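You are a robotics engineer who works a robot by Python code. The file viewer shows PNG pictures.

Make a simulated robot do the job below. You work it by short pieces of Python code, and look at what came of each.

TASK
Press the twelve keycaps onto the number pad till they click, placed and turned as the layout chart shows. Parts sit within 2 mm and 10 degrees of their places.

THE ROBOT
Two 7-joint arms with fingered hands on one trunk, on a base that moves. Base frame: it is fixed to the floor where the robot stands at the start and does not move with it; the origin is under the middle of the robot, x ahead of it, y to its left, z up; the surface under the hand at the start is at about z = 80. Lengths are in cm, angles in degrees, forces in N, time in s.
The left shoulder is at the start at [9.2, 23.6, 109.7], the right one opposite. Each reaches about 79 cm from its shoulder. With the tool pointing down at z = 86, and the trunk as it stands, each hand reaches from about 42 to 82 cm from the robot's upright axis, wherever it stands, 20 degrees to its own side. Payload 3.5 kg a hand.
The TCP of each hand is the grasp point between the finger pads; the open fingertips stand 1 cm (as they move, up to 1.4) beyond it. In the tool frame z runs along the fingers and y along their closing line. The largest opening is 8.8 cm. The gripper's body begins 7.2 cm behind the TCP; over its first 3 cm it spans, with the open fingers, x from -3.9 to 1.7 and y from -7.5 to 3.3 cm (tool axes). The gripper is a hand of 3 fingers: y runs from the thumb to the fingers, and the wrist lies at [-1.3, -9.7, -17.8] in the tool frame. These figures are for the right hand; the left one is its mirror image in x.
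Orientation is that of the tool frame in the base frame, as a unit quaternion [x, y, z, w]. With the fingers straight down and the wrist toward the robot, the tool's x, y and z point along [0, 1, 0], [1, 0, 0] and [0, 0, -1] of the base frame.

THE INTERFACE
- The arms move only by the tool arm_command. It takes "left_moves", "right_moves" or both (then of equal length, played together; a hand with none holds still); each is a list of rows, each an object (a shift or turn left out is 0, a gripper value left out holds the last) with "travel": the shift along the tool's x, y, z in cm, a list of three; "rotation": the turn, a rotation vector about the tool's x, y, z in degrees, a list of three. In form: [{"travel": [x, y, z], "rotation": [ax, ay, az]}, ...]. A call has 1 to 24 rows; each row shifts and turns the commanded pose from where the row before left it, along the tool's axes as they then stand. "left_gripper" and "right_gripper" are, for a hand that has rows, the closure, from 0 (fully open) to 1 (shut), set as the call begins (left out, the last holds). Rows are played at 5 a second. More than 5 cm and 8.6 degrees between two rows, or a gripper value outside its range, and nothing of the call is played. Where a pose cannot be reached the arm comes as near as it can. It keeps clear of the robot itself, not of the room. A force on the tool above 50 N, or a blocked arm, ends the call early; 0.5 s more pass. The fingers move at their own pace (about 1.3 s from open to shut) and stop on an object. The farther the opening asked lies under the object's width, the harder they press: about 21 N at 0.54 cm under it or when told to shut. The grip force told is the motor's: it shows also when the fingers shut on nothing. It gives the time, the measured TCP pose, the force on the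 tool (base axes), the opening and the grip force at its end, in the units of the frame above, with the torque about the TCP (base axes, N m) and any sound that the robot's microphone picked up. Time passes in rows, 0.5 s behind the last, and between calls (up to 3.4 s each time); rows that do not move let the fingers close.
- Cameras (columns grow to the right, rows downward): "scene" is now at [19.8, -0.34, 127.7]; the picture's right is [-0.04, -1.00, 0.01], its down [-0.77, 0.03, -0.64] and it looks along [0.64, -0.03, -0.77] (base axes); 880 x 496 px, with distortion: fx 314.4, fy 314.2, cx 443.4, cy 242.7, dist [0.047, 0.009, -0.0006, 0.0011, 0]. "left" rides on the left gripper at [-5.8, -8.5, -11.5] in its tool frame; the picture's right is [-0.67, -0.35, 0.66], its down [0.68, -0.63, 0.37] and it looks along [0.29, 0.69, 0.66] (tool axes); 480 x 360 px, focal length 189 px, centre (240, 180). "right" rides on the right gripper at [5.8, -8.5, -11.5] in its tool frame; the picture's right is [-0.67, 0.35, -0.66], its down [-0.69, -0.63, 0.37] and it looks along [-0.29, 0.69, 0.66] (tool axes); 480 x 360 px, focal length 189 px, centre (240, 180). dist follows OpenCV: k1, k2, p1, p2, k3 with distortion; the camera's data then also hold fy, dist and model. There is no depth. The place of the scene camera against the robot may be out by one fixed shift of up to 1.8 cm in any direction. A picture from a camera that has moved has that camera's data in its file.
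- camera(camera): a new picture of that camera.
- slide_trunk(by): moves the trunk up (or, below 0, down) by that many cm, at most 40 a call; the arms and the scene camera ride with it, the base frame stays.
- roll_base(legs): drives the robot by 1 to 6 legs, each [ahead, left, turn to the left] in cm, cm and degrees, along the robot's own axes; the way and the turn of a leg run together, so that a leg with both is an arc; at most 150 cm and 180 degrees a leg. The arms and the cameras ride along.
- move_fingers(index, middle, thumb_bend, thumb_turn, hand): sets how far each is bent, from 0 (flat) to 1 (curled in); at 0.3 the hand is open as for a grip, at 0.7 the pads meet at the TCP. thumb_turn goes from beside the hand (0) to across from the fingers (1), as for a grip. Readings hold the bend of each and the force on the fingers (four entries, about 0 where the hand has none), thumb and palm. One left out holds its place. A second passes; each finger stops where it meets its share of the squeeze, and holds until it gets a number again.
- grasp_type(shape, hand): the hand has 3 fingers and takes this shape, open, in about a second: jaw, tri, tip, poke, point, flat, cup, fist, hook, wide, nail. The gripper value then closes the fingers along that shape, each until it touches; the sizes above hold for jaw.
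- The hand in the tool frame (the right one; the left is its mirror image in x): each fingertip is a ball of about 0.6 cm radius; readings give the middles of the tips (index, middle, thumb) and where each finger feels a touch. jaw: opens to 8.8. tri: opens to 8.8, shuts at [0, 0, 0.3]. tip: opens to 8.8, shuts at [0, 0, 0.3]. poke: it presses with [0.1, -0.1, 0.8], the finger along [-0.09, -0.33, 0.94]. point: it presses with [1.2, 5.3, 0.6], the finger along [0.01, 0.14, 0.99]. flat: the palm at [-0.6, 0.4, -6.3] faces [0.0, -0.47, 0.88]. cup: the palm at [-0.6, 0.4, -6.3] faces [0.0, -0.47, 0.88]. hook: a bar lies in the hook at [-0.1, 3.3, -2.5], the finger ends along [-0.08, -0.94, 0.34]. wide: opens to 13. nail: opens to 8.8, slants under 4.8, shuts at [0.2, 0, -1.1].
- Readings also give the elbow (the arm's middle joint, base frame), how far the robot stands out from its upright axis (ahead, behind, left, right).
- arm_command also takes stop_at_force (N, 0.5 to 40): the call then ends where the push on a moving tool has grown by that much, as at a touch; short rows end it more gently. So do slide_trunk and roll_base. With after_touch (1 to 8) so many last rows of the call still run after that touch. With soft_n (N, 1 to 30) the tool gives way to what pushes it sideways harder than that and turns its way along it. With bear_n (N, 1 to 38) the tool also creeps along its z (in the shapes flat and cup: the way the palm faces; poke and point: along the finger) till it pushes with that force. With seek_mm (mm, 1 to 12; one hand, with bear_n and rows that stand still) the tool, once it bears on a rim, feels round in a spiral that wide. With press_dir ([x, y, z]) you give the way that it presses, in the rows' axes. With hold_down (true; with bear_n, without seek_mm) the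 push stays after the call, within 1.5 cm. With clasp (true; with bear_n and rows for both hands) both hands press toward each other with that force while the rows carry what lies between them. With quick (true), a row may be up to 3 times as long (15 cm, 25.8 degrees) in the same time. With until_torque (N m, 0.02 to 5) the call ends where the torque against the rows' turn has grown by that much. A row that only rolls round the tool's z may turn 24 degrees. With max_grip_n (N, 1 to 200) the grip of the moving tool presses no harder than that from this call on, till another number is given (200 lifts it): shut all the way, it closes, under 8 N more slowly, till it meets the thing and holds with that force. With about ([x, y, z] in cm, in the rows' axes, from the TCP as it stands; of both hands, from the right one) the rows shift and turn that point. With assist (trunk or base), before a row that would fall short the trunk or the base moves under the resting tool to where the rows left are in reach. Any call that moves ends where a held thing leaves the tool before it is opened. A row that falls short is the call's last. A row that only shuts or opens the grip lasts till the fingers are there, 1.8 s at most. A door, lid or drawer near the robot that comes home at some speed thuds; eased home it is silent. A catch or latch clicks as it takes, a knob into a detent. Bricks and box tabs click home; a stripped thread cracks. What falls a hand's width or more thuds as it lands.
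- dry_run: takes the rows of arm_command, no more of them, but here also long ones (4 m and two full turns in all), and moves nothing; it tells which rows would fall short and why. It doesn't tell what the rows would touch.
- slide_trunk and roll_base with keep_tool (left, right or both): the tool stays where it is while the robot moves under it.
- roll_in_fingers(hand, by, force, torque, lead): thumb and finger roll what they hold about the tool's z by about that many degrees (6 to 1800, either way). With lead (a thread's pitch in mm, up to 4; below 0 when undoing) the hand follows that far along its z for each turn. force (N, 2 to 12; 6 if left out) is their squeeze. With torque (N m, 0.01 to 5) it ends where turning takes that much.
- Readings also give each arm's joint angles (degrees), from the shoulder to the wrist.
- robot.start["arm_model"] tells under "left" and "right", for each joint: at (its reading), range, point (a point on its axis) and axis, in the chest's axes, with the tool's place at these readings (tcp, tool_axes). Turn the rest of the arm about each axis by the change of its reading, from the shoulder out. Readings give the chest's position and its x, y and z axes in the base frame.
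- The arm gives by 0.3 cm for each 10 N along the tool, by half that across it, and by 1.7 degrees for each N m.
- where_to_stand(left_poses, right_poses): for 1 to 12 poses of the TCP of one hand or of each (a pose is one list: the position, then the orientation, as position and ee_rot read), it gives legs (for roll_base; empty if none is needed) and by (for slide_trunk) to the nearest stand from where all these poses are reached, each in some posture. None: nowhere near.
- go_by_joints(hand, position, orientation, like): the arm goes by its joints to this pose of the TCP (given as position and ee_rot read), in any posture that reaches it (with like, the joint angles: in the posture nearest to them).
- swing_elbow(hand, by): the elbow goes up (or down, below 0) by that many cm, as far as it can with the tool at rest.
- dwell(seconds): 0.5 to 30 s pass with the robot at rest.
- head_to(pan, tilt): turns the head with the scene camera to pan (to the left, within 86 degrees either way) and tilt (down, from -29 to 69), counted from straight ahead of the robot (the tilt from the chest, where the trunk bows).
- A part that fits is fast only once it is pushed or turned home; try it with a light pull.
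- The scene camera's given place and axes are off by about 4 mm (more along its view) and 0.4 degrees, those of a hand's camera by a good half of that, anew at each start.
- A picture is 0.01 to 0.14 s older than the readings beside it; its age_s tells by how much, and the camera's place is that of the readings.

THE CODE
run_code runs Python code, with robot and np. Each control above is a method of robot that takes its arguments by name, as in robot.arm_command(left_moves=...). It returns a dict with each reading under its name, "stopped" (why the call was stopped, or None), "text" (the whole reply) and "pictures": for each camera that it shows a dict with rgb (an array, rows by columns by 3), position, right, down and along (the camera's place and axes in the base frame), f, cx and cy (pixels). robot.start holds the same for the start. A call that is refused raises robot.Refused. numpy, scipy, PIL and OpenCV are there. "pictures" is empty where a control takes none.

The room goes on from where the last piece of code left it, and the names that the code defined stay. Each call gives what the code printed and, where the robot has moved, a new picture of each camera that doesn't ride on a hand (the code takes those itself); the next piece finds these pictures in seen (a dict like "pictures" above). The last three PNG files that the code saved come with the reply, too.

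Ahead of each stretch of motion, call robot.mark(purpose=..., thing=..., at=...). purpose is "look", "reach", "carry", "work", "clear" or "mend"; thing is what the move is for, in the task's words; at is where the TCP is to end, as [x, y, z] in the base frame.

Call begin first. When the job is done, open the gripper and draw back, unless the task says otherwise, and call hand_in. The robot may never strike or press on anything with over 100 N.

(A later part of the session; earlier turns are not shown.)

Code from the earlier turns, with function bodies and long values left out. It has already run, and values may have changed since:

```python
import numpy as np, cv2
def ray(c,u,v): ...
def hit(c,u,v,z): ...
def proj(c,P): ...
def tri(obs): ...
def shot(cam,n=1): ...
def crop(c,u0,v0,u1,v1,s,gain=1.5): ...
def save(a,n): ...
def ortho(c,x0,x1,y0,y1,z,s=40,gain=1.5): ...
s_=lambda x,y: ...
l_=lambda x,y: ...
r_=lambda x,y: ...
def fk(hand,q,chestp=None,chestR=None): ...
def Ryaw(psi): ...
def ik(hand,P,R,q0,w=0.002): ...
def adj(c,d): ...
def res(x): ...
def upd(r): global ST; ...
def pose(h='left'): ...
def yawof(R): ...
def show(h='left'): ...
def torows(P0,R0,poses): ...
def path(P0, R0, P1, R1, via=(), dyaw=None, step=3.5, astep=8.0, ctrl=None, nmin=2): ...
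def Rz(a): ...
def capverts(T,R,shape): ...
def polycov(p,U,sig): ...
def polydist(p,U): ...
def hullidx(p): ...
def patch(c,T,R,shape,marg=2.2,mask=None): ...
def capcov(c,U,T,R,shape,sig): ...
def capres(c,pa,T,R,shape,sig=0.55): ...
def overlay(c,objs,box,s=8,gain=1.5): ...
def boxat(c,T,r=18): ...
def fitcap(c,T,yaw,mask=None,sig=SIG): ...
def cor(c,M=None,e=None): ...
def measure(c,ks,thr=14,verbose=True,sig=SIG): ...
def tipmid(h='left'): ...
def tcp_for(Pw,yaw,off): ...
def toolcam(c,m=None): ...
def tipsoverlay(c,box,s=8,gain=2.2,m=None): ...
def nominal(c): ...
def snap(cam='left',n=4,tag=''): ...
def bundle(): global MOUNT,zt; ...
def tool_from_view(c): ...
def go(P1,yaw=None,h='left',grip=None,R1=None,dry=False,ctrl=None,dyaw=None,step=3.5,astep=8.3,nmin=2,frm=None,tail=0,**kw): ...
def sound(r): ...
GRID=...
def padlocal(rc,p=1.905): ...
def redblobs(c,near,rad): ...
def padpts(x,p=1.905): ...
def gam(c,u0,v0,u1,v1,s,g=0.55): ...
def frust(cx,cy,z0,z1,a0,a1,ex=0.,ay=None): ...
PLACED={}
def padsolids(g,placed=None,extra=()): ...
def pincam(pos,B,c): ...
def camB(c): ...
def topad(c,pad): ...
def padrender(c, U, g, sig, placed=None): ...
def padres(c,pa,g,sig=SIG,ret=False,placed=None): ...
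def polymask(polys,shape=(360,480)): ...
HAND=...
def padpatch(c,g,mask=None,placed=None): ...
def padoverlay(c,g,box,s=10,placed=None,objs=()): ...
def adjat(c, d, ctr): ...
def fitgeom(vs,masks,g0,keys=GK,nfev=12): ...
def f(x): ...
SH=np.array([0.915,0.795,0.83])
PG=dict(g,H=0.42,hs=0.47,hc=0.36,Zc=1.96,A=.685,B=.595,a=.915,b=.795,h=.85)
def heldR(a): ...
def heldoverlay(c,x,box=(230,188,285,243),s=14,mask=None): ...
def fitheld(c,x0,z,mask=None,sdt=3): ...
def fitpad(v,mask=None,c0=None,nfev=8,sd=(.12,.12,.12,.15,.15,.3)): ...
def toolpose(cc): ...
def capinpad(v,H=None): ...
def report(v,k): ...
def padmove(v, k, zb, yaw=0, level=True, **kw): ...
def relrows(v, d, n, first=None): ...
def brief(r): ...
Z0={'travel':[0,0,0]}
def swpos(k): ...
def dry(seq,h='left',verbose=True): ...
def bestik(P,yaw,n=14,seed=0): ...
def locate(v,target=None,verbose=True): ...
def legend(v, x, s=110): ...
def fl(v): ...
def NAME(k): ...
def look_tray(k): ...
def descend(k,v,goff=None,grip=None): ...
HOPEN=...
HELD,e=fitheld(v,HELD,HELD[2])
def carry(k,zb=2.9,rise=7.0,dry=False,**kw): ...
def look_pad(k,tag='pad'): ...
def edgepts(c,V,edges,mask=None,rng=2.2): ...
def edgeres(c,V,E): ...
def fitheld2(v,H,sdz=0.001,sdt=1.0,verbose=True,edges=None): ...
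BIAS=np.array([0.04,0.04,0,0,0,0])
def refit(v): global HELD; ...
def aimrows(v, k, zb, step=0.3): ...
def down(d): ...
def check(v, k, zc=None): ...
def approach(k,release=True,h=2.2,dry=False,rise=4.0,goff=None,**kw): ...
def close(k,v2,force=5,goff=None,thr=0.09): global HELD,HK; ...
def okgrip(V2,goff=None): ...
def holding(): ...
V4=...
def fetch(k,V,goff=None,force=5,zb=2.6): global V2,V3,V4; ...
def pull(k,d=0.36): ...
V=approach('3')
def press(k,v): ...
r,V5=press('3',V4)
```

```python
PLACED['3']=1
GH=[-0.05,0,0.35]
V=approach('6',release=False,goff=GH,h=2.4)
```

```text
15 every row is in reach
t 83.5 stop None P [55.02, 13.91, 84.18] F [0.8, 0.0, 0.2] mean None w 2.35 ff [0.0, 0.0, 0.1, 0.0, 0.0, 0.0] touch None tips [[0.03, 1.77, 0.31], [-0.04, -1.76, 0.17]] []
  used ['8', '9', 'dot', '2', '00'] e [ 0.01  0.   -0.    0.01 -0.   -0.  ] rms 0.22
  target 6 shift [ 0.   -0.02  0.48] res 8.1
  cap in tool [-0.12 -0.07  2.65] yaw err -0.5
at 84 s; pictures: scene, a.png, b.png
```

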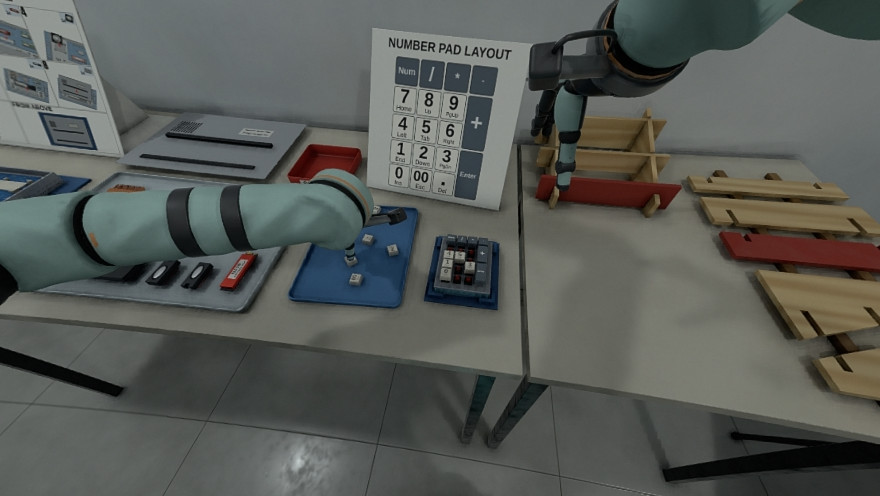

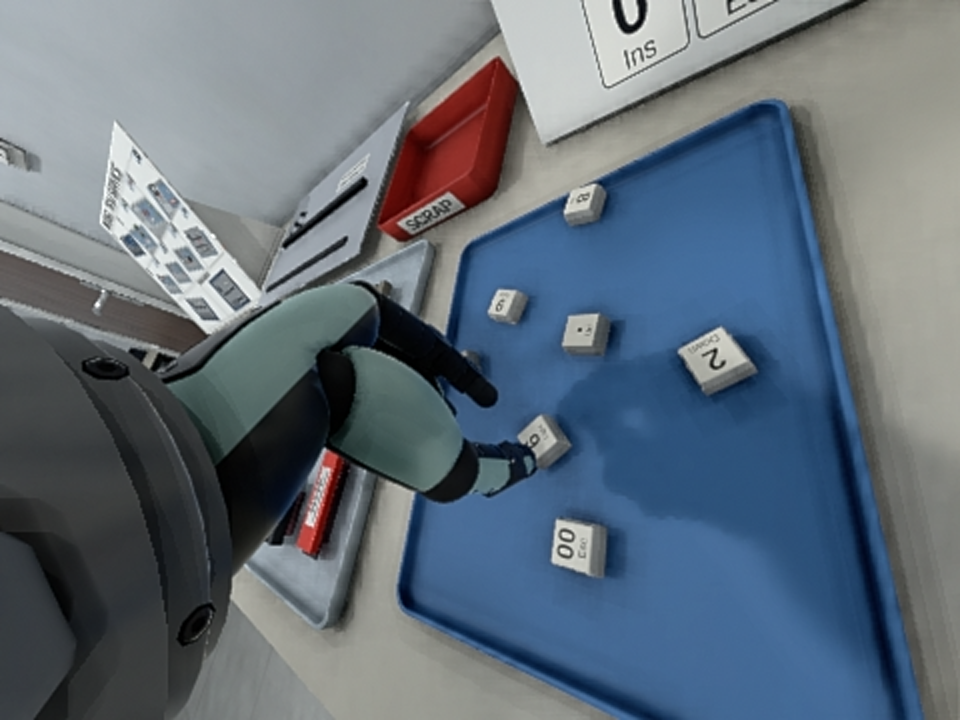

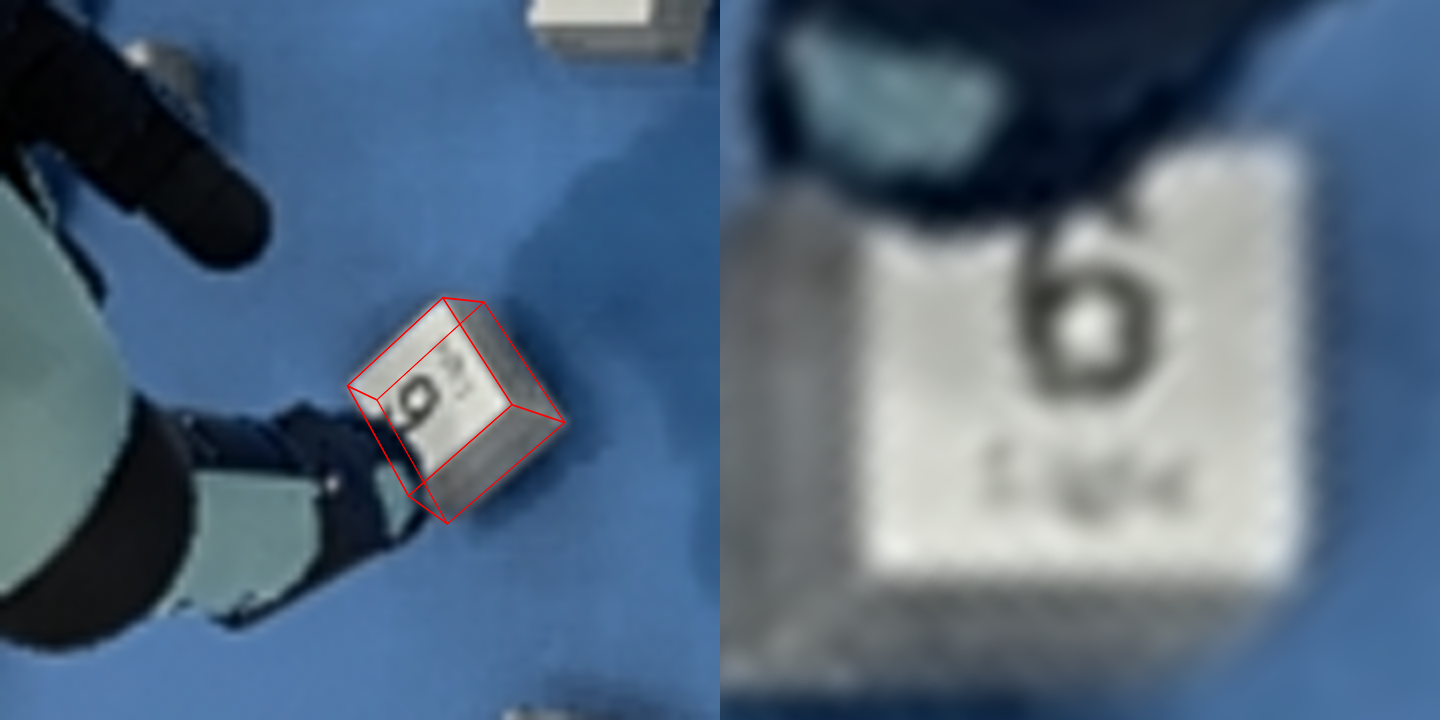

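```python
V2=descend('6',V,GH)
if okgrip(V2,GH):V3=close('6',V2,2.5,GH,thr=0.07)
```

```text
t 84.8 stop None P [54.99, 13.75, 81.95] F [-0.2, -0.4, 0.4] mean None w 2.35 ff [0.1, 0.0, 0.0, 0.0, 0.0, 0.0] touch None tips [[0.03, 1.77, 0.31], [-0.04, -1.76, 0.17]] []
  odd 8 [-0.26 -0.05 -0.41] 14.4
  used ['9', 'dot', '2', '00'] e [ 0.03 -0.06  0.15  0.02 -0.02 -0.01] rms 0.75
  target 6 shift [ 0.01  0.02 -3.65] res 10.7
  cap in tool [0.07 0.1  0.6 ] yaw err 3.7 tilt [0.1 0.2]
t 85.9 stop None P [54.83, 13.92, 81.64] F [0.0, 0.4, 1.1] mean [-0.1, 0.21, 0.46] w 1.23 ff [2.5, 0.1, 0.1, 0.0, 2.4, 0.0] touch [[-0.03, 0.82, 0.44], None, [-0.08, -0.79, 0.37]] tips [[0.03, 1.33, 0.27], [0.08, -1.32, 0.31]] []
  used ['8', '9', 'dot', '2', '00'] e [ 0.11 -0.03  0.09  0.02 -0.01 -0.  ] rms 0.67
  z in tool 0.22 expected 0.35
  held [-0.14  0.25  0.28  1.28  4.06  2.09] 0.36
  edge fit [-0.15  0.12  0.28 -0.2   0.01  0.48] grow 0.23 {(0, 1): (5, 0.27), (0, 3): (2, 0.44), (3, 7): (4, 0.24), (7, 6): (19, 0.16), (6, 5): (5, 0.29)}
at 86 s; pictures: scene, c.png
```

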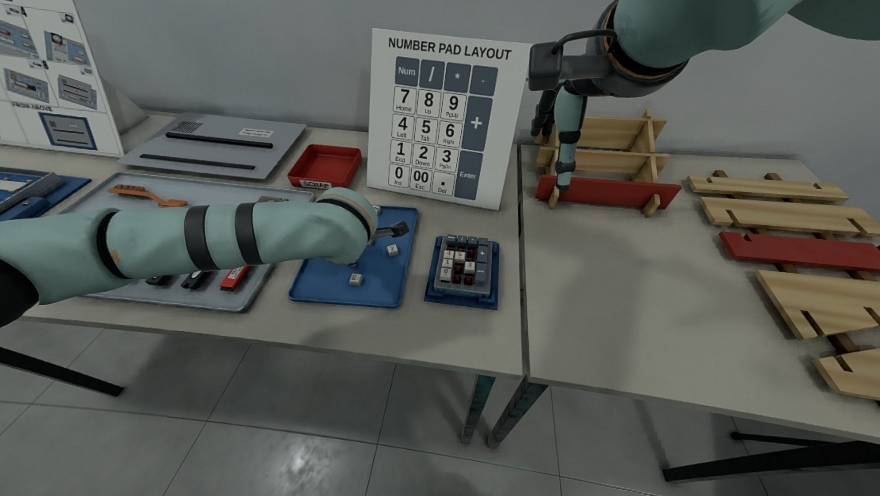

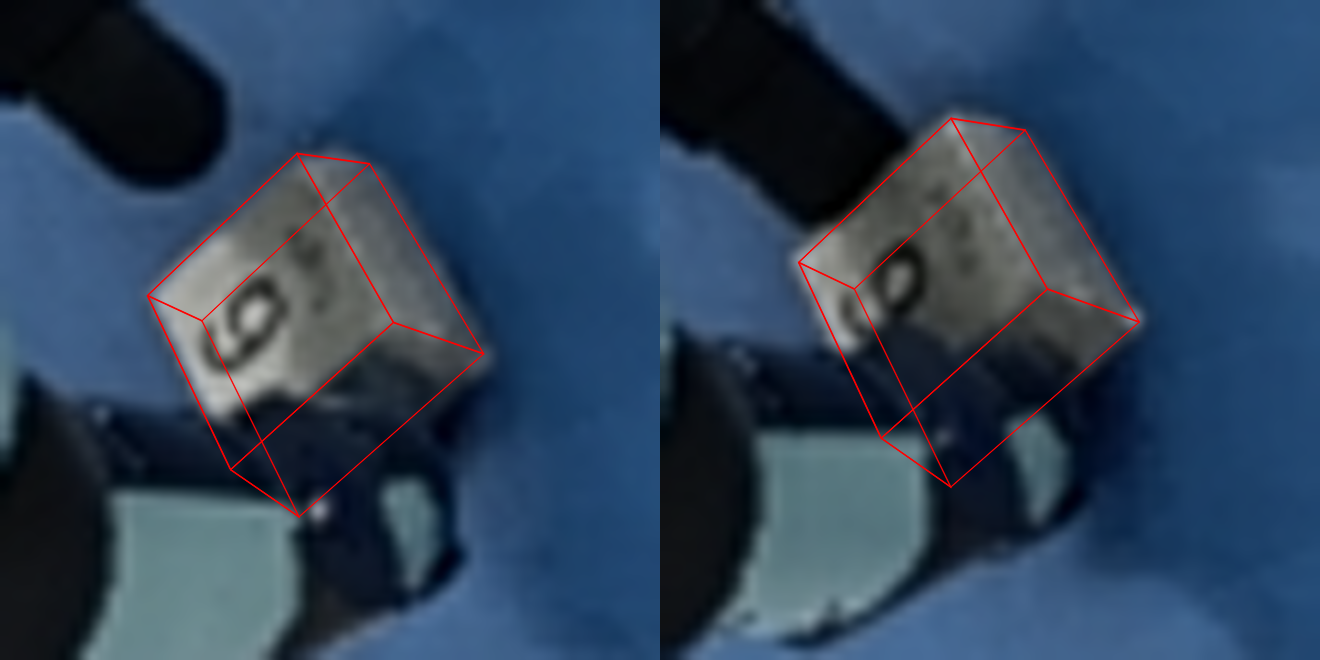

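```python
HELD[2]=0.21;refit(V3)
V4=carry('6',zb=2.5);refit(V4);report(V4,'6')
```

```text
edge fit [-0.18  0.07  0.21 -0.13  0.01  0.36] grow 0.18 {(0, 1): (5, 0.19), (0, 3): (2, 0.37), (3, 7): (4, 0.18), (7, 6): (19, 0.12), (6, 5): (5, 0.24)}
21 every row is in reach
t 91.1 stop None P [52.83, -7.59, 86.02] F [-0.7, 0.0, 0.5] mean None w 1.24 ff [2.6, 0.0, 0.0, 0.0, 2.7, 0.1] touch [[0.02, 0.87, 0.39], None, [-0.09, -0.63, 0.4]] tips [[0.03, 1.33, 0.27], [-0.15, -1.22, 0.36]] []
  pad fit [ 0.047  0.007 -0.023 -0.265 -0.1   -0.101] 0.36
cap bottom rel. switch [0.319 0.038 2.535] (stem top 1.25) tilt [0.  0.6] yaw -90.5
  edge fit [-0.24  0.02  0.21 -0.08 -0.06 -0.54] grow 0.19 {(0, 1): (5, 0.19), (0, 3): (2, 0.58), (3, 7): (4, 0.13), (7, 6): (19, 0.19), (6, 5): (5, 0.03)}
cap bottom rel. switch [0.261 0.085 2.535] (stem top 1.25) tilt [0.  0.6] yaw -89.6
at 91 s; pictures: scene, a.png, b.png
```

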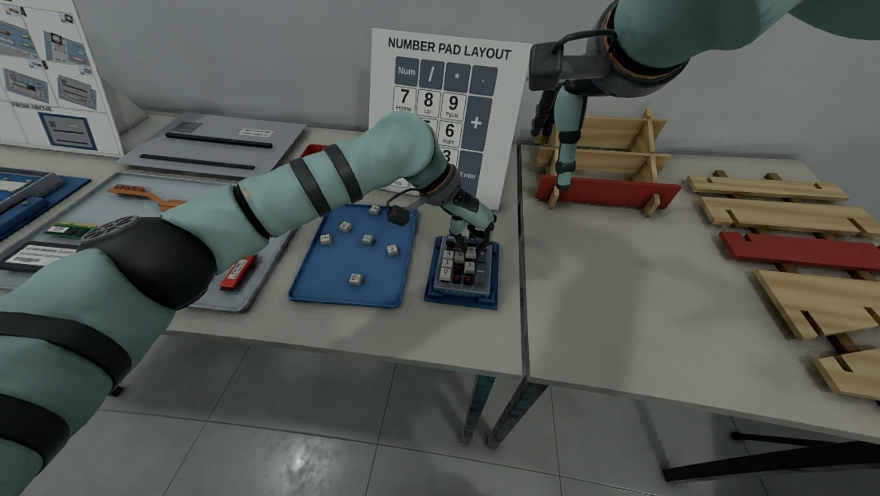

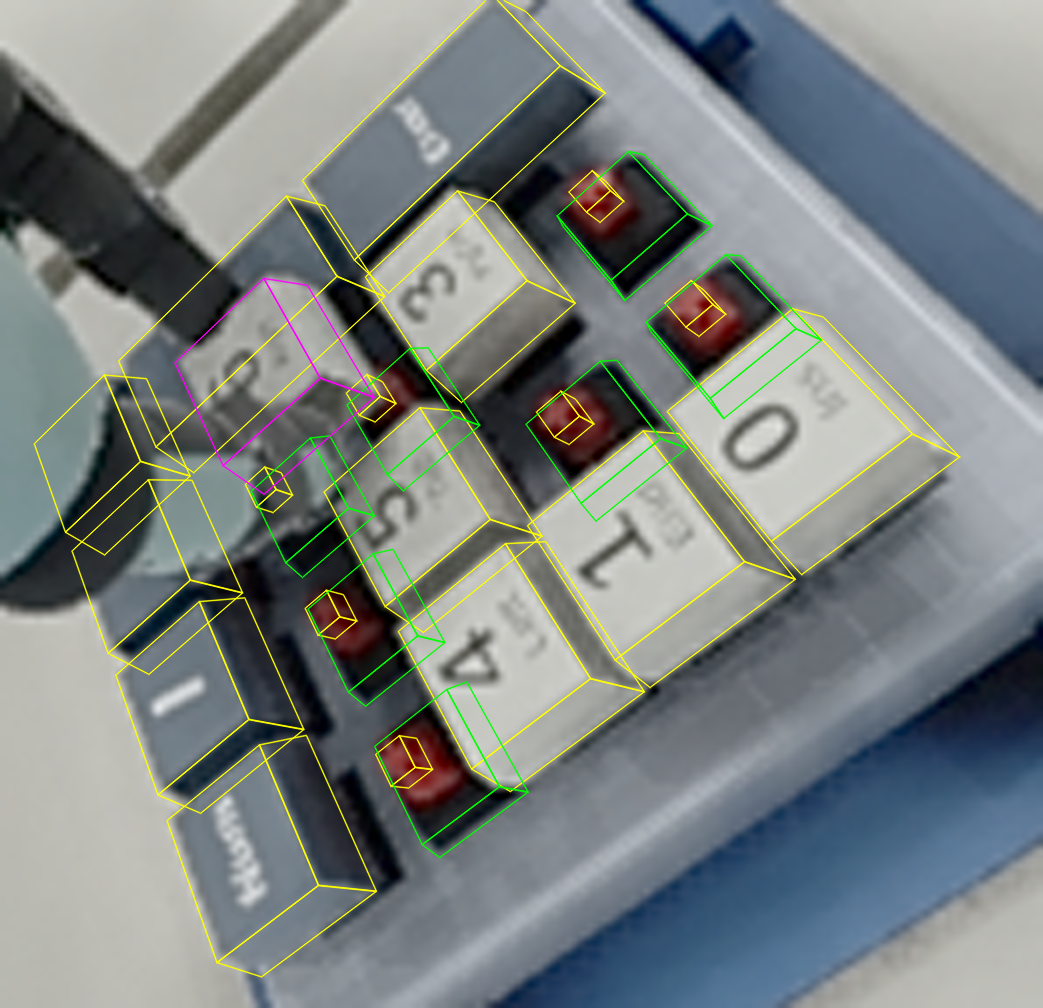

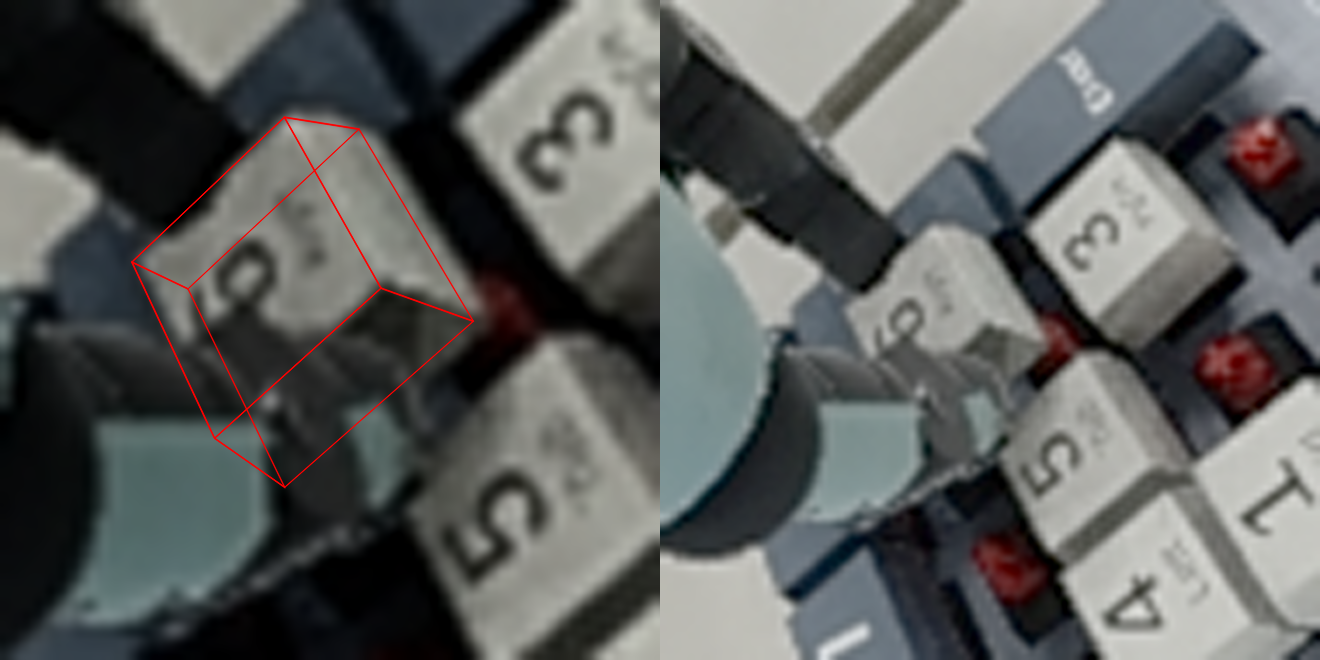

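```python
def lower(k,v,ztip=0.85):
    zb=PG['Zc']+ztip-HELD[2]-SH[2]
    rows=aimrows(v,k,zb,step=0.2)+[Z0]*2
    r=upd(robot.arm_command(left_moves=rows,stop_at_force=2.5));brief(r)
    v=snap(tag='low'+k,n=8);cc,d,e=fitpad(v);print('  pad fit',d.round(2),round(e,2));e0=report(v,k)
    H=fitheld2(v,HELD)+BIAS;print('  by edges',(capinpad(v,np.r_[H[:3],0,0,H[5]])[2]-padlocal(GRID[k])).round(2))
    save(np.hstack([heldoverlay(v,HELD-BIAS,s=12),cv2.resize(gam(v,215,165,310,260,7),(660,660))]),'b.png');return v
V5=lower('6',V4)
S5=snap('scene',8);T,Rc,_=capinpad(V5)
m=polymask([[(425,200),(500,200),(500,255),(470,262),(450,255),(425,250)]],(496,880));cc,d,e=fitpad(S5,mask=m)
save(np.hstack([padoverlay(cc,PG,(430,225,500,295),12,objs=[capverts(T,Rc,SH)]),gam(S5,430,225,500,295,12)]),'a.png')
```

```text
move [-0.26 -0.1  -0.76] [ 0.6 -0.  -0.4]
t 92.6 stop stopped in row 5 (left hand): the force on the tool changed by as much as was asked; the commanded pose now lies on the row's line, as far along as the tool got P [52.51, -7.59, 85.36] F [0.1, -1.1, -0.6] mean None w 1.22 ff [2.9, 0.0, 0.1, 0.1, 2.7, 0.1] touch [[0.06, 0.86, 0.38], None, [0.03, -0.64, 0.38]] tips [[0.03, 1.33, 0.27], [0.05, -1.25, 0.31]] []
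  pad fit [ 0.11 -0.02 -0.   -0.37 -0.15 -0.21] 0.37
cap bottom rel. switch [0.054 0.112 1.914] (stem top 1.25) tilt [-0.4  0. ] yaw -89.7
  edge fit [-0.22  0.07  0.21  0.2  -0.13 -0.7 ] grow 0.16 {(0, 1): (5, 0.29), (0, 3): (2, 0.09), (3, 7): (4, 0.04), (7, 6): (19, 0.21), (6, 5): (2, -0.71)}
  by edges [0.07 0.06 1.91]
at 93 s; pictures: scene, b.png, a.png
```

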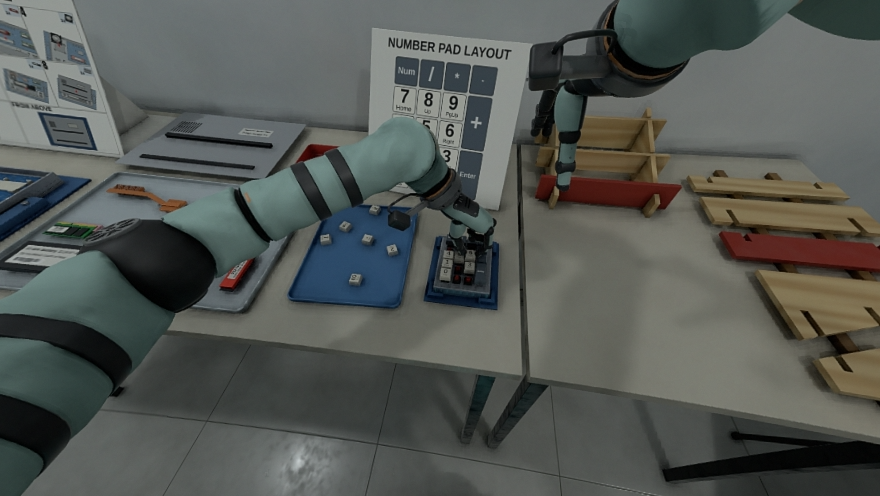

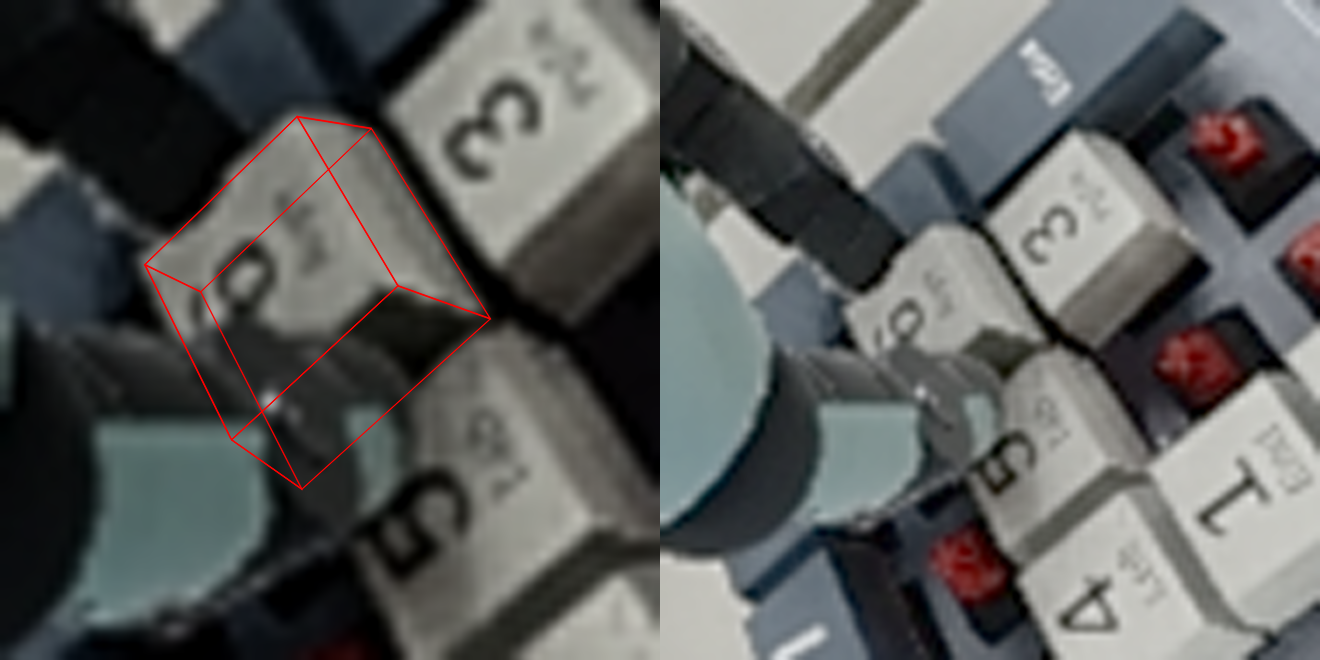

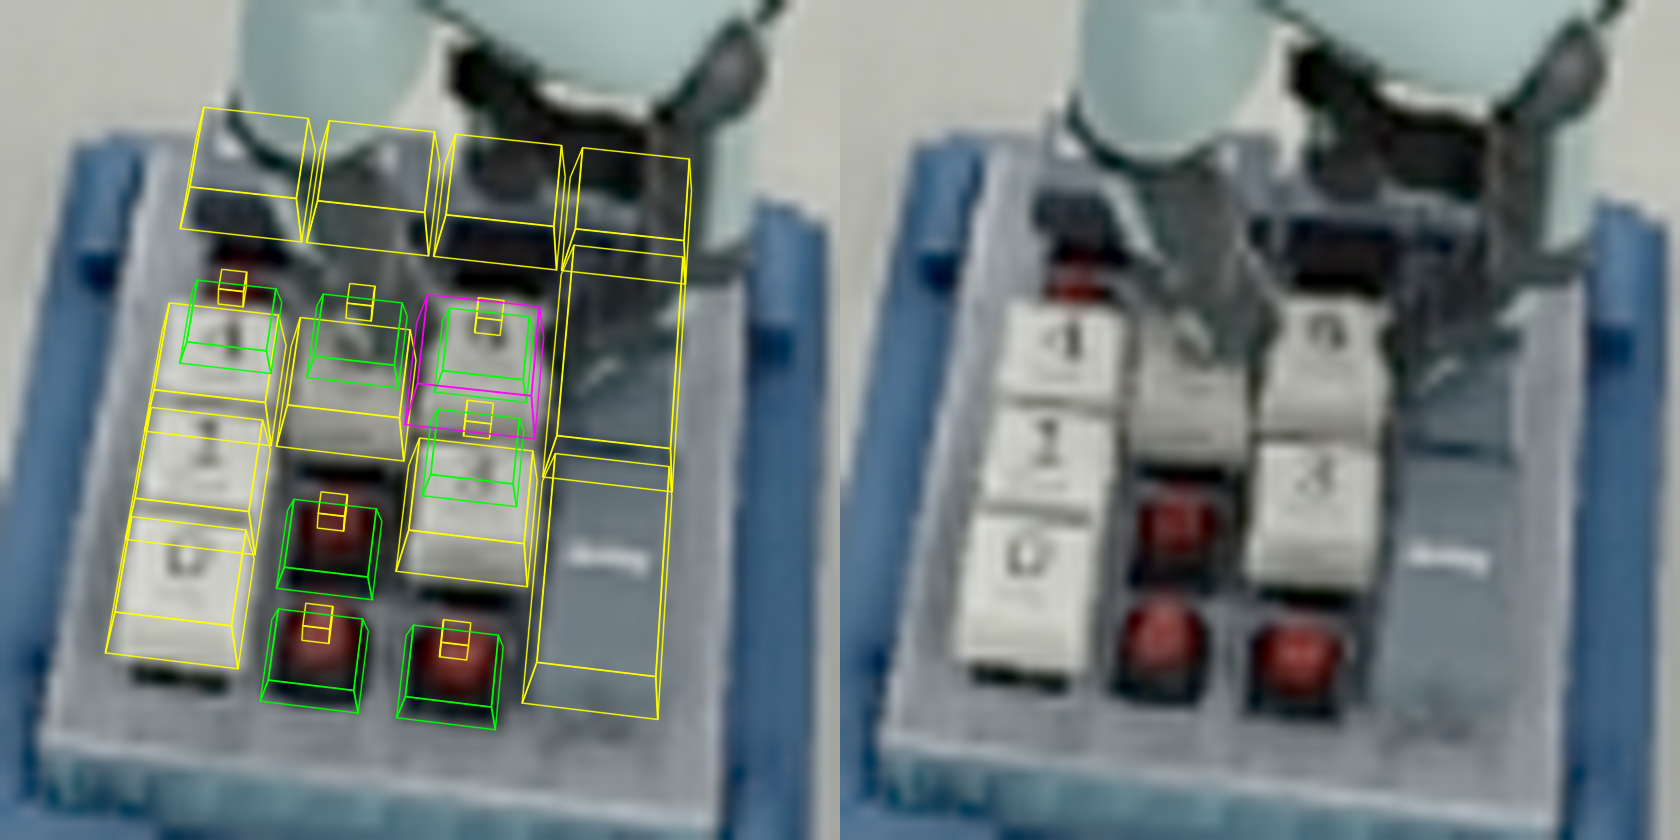

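```python
r=upd(robot.arm_command(left_moves=relrows(V5,[0,0,-0.2],2,first=[-0.06,-0.06,0])+[Z0]*3));brief(r)
v=snap(tag='low6',n=8);cc,d,e=fitpad(v);print('  pad fit',d.round(2),round(e,2));e0=report(v,'6');V6=v
H=fitheld2(v,HELD)+BIAS;print('  by edges',(capinpad(v,np.r_[H[:3],0,0,H[5]])[2]-padlocal(GRID['6'])).round(2))
save(np.hstack([heldoverlay(v,HELD-BIAS,s=12),cv2.resize(gam(v,215,165,310,260,7),(660,660))]),'b.png')
```

```text
t 93.9 stop None P [52.44, -7.73, 85.44] F [0.8, -0.6, 5.0] mean [0.79, -0.07, 4.12] w 1.22 ff [4.6, 0.0, 0.0, 0.0, 5.1, 0.0] touch [[-0.13, 1.18, 0.68], None, [-0.06, -1.09, 0.6]] tips [[0.03, 1.33, 0.27], [0.05, -1.25, 0.31]] []
  pad fit [ 0.07  0.07 -0.06 -0.3  -0.13 -0.16] 0.36
cap bottom rel. switch [-0.055 -0.003  1.895] (stem top 1.25) tilt [-0.4 -0.1] yaw -89.6
  edge fit [-0.18  0.06  0.21  0.11  0.08  0.08] grow 0.04 {(0, 1): (5, 0.05), (0, 3): (2, -0.21), (3, 7): (4, 0.1), (7, 6): (19, 0.04), (6, 5): (3, -0.36)}
  by edges [ 0.   -0.05  1.9 ]
at 94 s; pictures: scene, b.png
```

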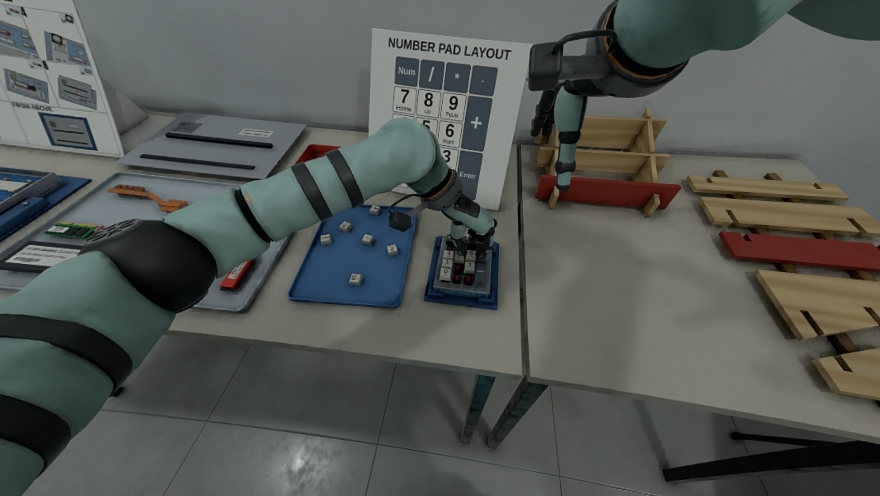

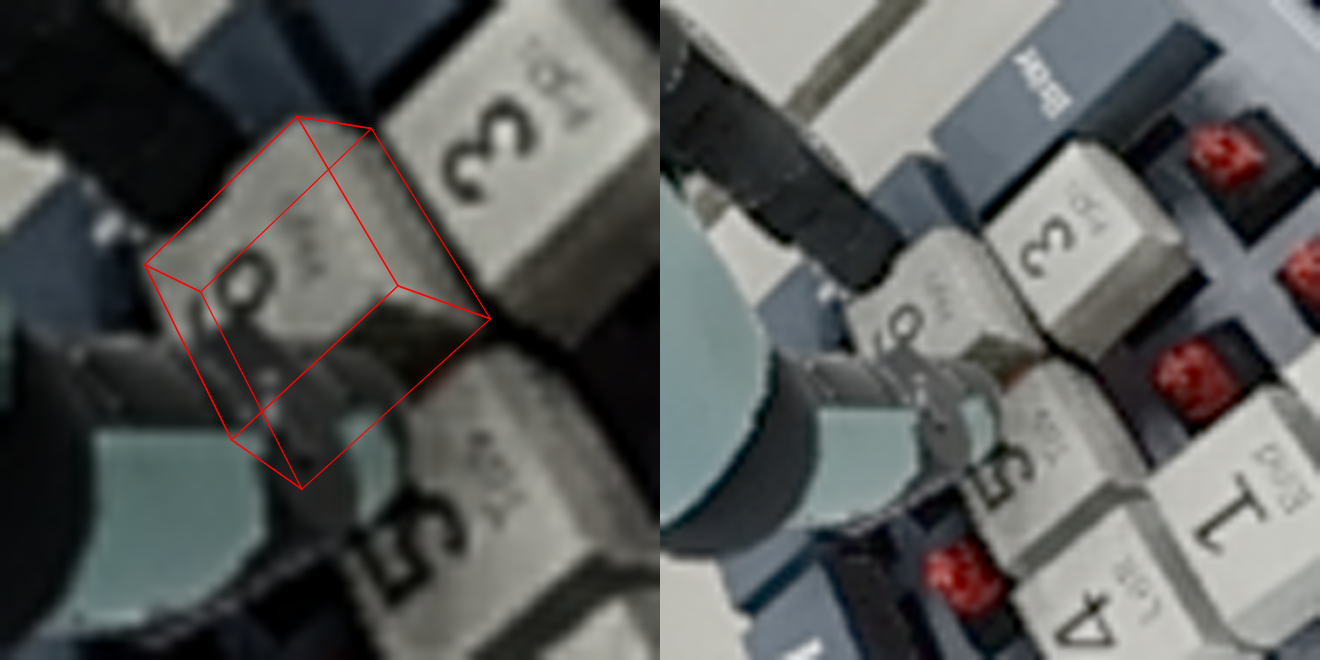

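```python
r=upd(robot.arm_command(left_moves=[down(-0.2),Z0,Z0],left_gripper=0.76));brief(r)
V7=snap(tag='rel6',n=8);cc,d,e=fitpad(V7,mask=HAND|HOPEN)
P,R=toolpose(cc);T=padlocal(GRID['6'])+[0,0,PG['Zc']];Tt=R.T@(T-P);print(Tt)
save(np.hstack([heldoverlay(V7,np.r_[Tt,0,0,0],s=12),cv2.resize(gam(V7,215,165,310,260,7),(660,660))]),'b.png')
S5=snap('scene',8);save(gam(S5,430,225,500,295,12),'a.png')
```

```text
t 95.0 stop None P [52.49, -7.65, 85.41] F [0.1, -0.2, 1.0] mean [0.04, 0.17, 0.07] w 1.81 ff [0.1, 0.1, 0.1, 0.0, 0.0, 0.1] touch None tips [[-0.04, 1.73, 0.44], [-0.06, -1.72, 0.34]] []
[-0.16668094 -0.00238622  1.02085093]
at 95 s; pictures: scene, b.png, a.png
```

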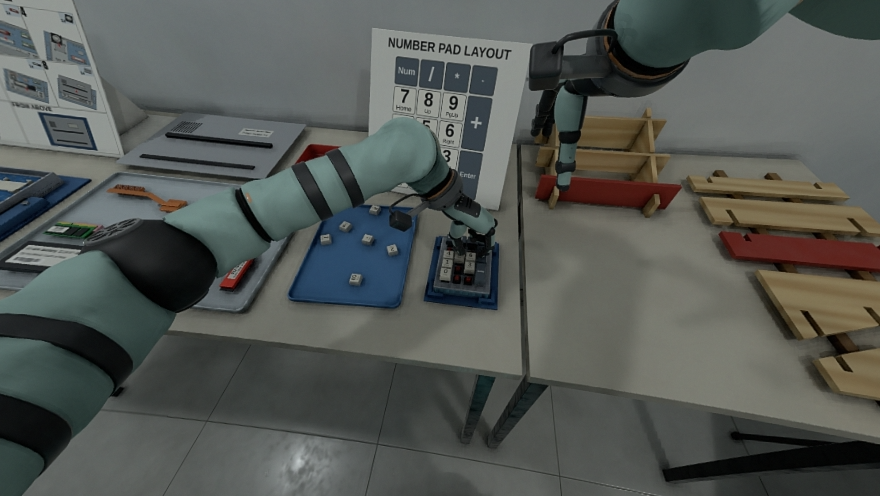

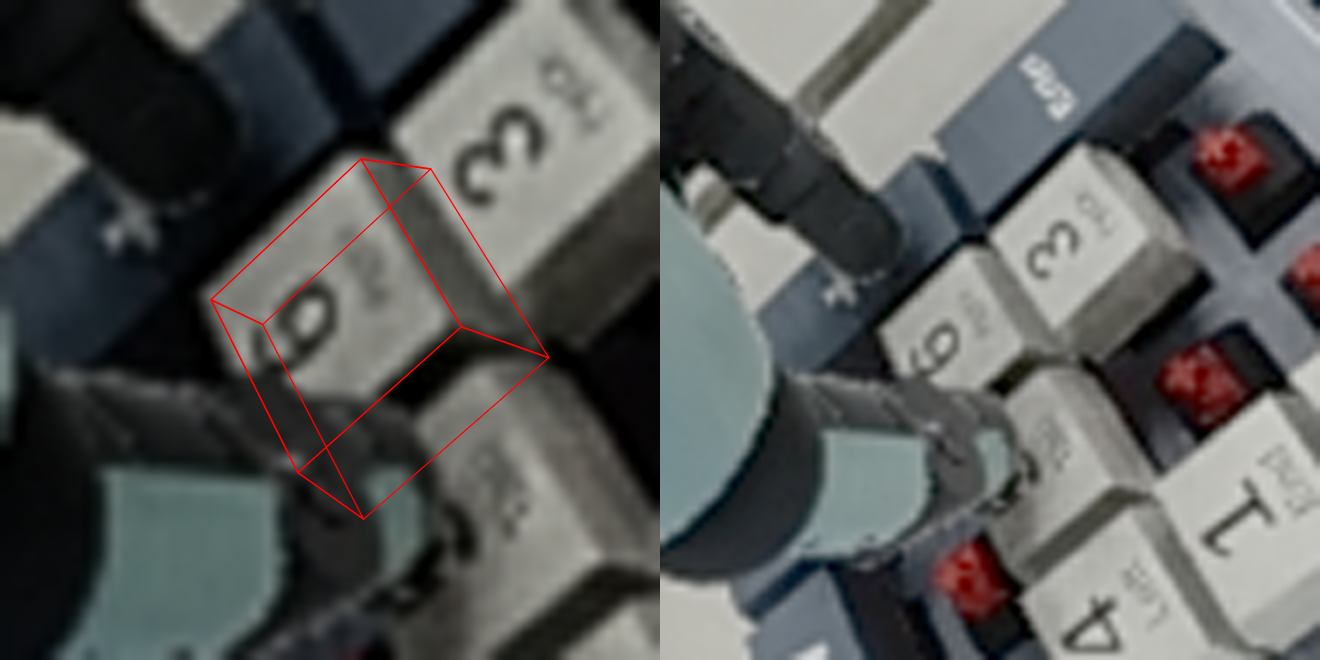

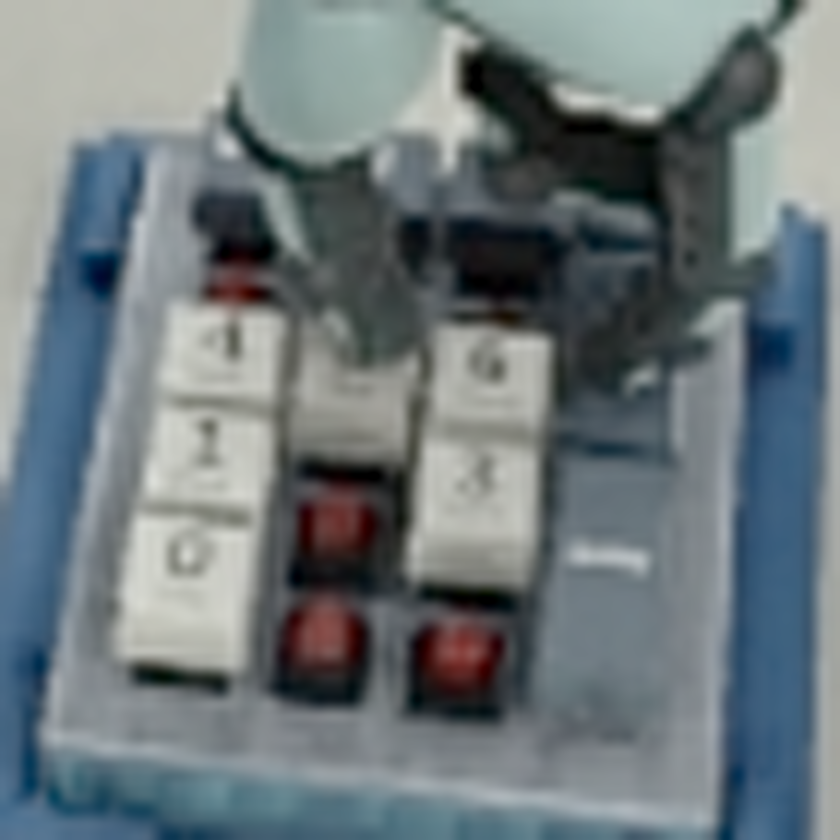

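```python
robot.mark(purpose='work',thing='keycap 6',at=fl(swpos('6')+[0,0,2.9]))
r=upd(robot.arm_command(left_moves=[{'travel':[-0.1,0,-0.4]}]));brief(r)
r=upd(robot.arm_command(left_moves=[Z0]*2+[down(0.15)]*7+[Z0]*2,left_gripper=1.0,max_grip_n=10,stop_at_force=7));brief(r)
V8=snap(tag='push6',n=8);cc,d,e=fitpad(V8)
P,R=toolpose(cc);Tt=R.T@(T-P);print(Tt)
save(np.hstack([heldoverlay(V8,np.r_[Tt,0,0,0],s=12),cv2.resize(gam(V8,215,165,310,260,7),(660,660))]),'b.png')
S5=snap('scene',8);save(gam(S5,430,225,500,295,12),'a.png')
```

```text
t 95.7 stop None P [52.38, -7.73, 85.84] F [-0.1, -0.3, -0.5] mean None w 1.91 ff [0.0, 0.0, 0.1, 0.0, 0.0, 0.0] touch None tips [[-0.04, 1.73, 0.44], [0.15, -1.72, 0.36]] []
t 98.4 stop stopped in row 8 (left hand): the force on the tool changed by as much as was asked; the commanded pose now lies on the row's line, as far along as the tool got P [52.38, -7.62, 85.39] F [-0.1, -0.2, 2.3] mean None w 0.0 ff [0.1, 0.1, 0.0, 0.0, 0.0, 0.0] touch None tips [[-0.16, 0.31, 0.26], [0.11, -0.39, 0.16]] ['heard: snap']
[-0.07231234 -0.00895295  0.94784649]
at 98 s; pictures: scene, b.png, a.png
```

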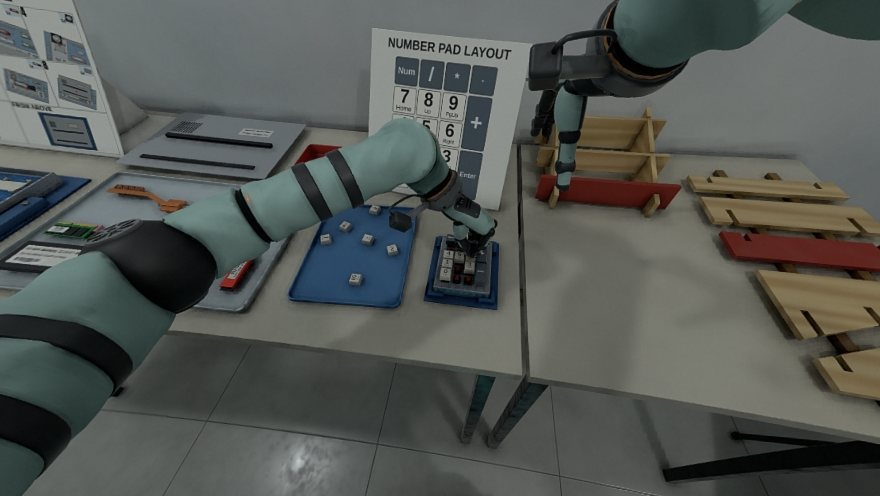

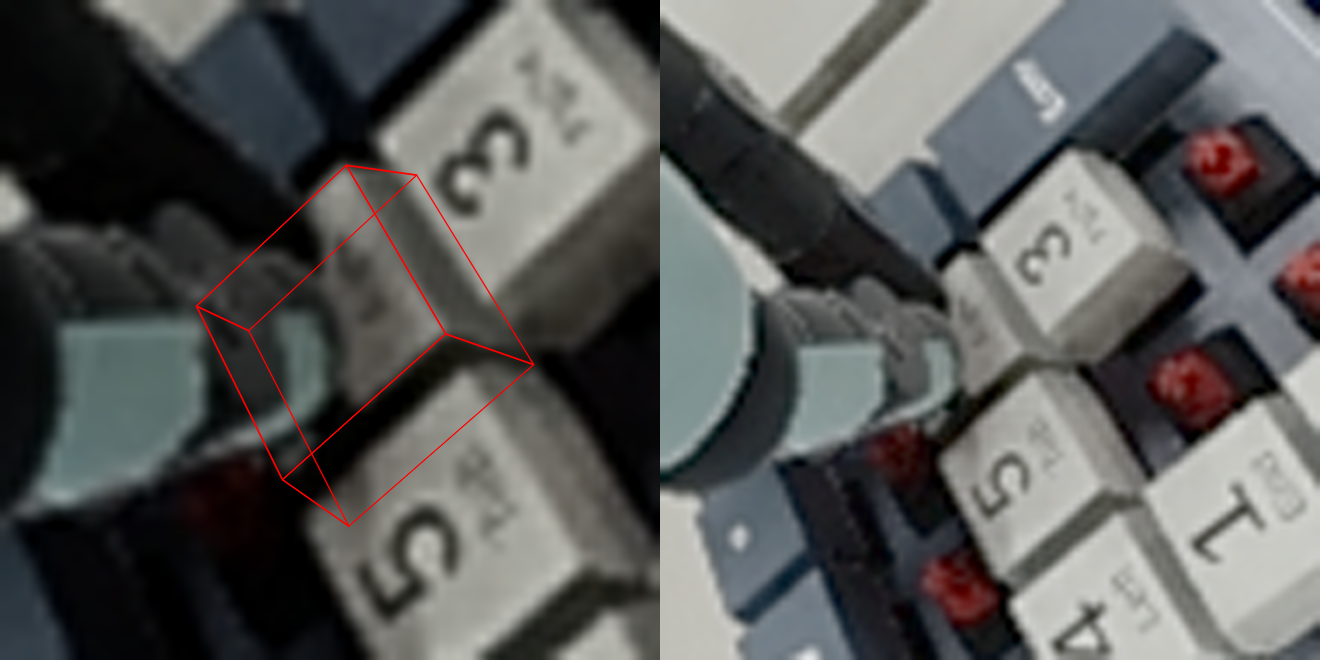

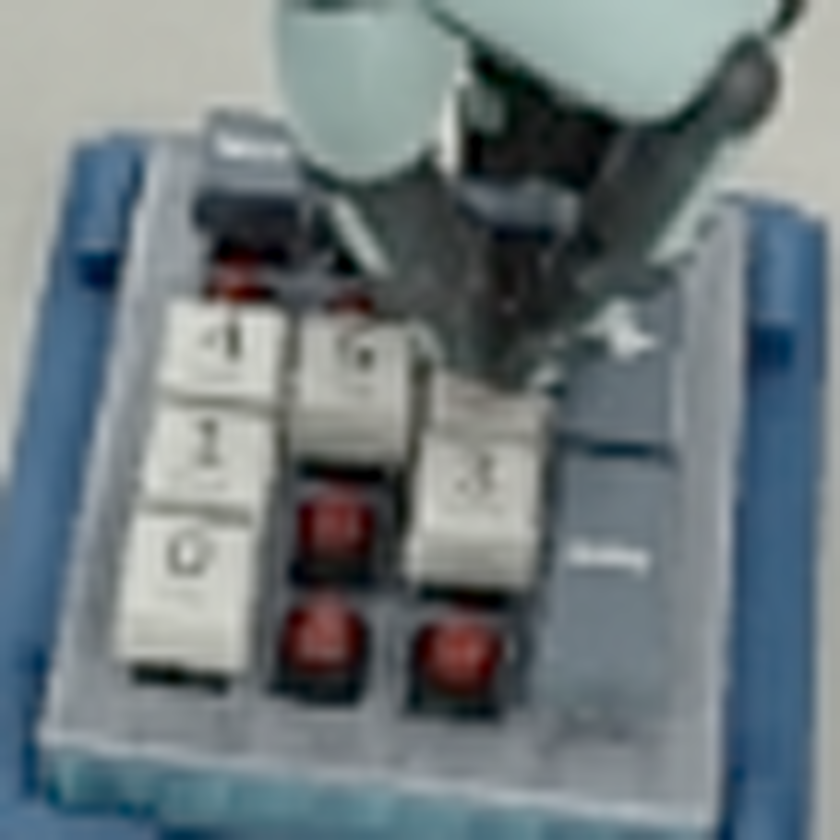

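```python
PLACED['6']=1
GH=[-0.05,0,0.32]
V=approach('7',release=False,goff=GH,h=2.2)
```

```text
18 every row is in reach
t 102.8 stop None P [60.31, 19.42, 83.91] F [0.0, -0.3, 0.7] mean None w 2.34 ff [0.0, 0.1, 0.0, 0.1, 0.0, 0.1] touch None tips [[0.0, 1.85, 0.34], [0.06, -1.81, 0.19]] []
  used ['dot', '2', '00'] e [-0.01  0.08 -0.03  0.06  0.02  0.05] rms 0.45
  target 7 shift [-0.02 -0.01  0.22] res 7.0
  cap in tool [-0.15  0.21  2.44] yaw err -0.2
at 103 s; pictures: scene, a.png, b.png
```

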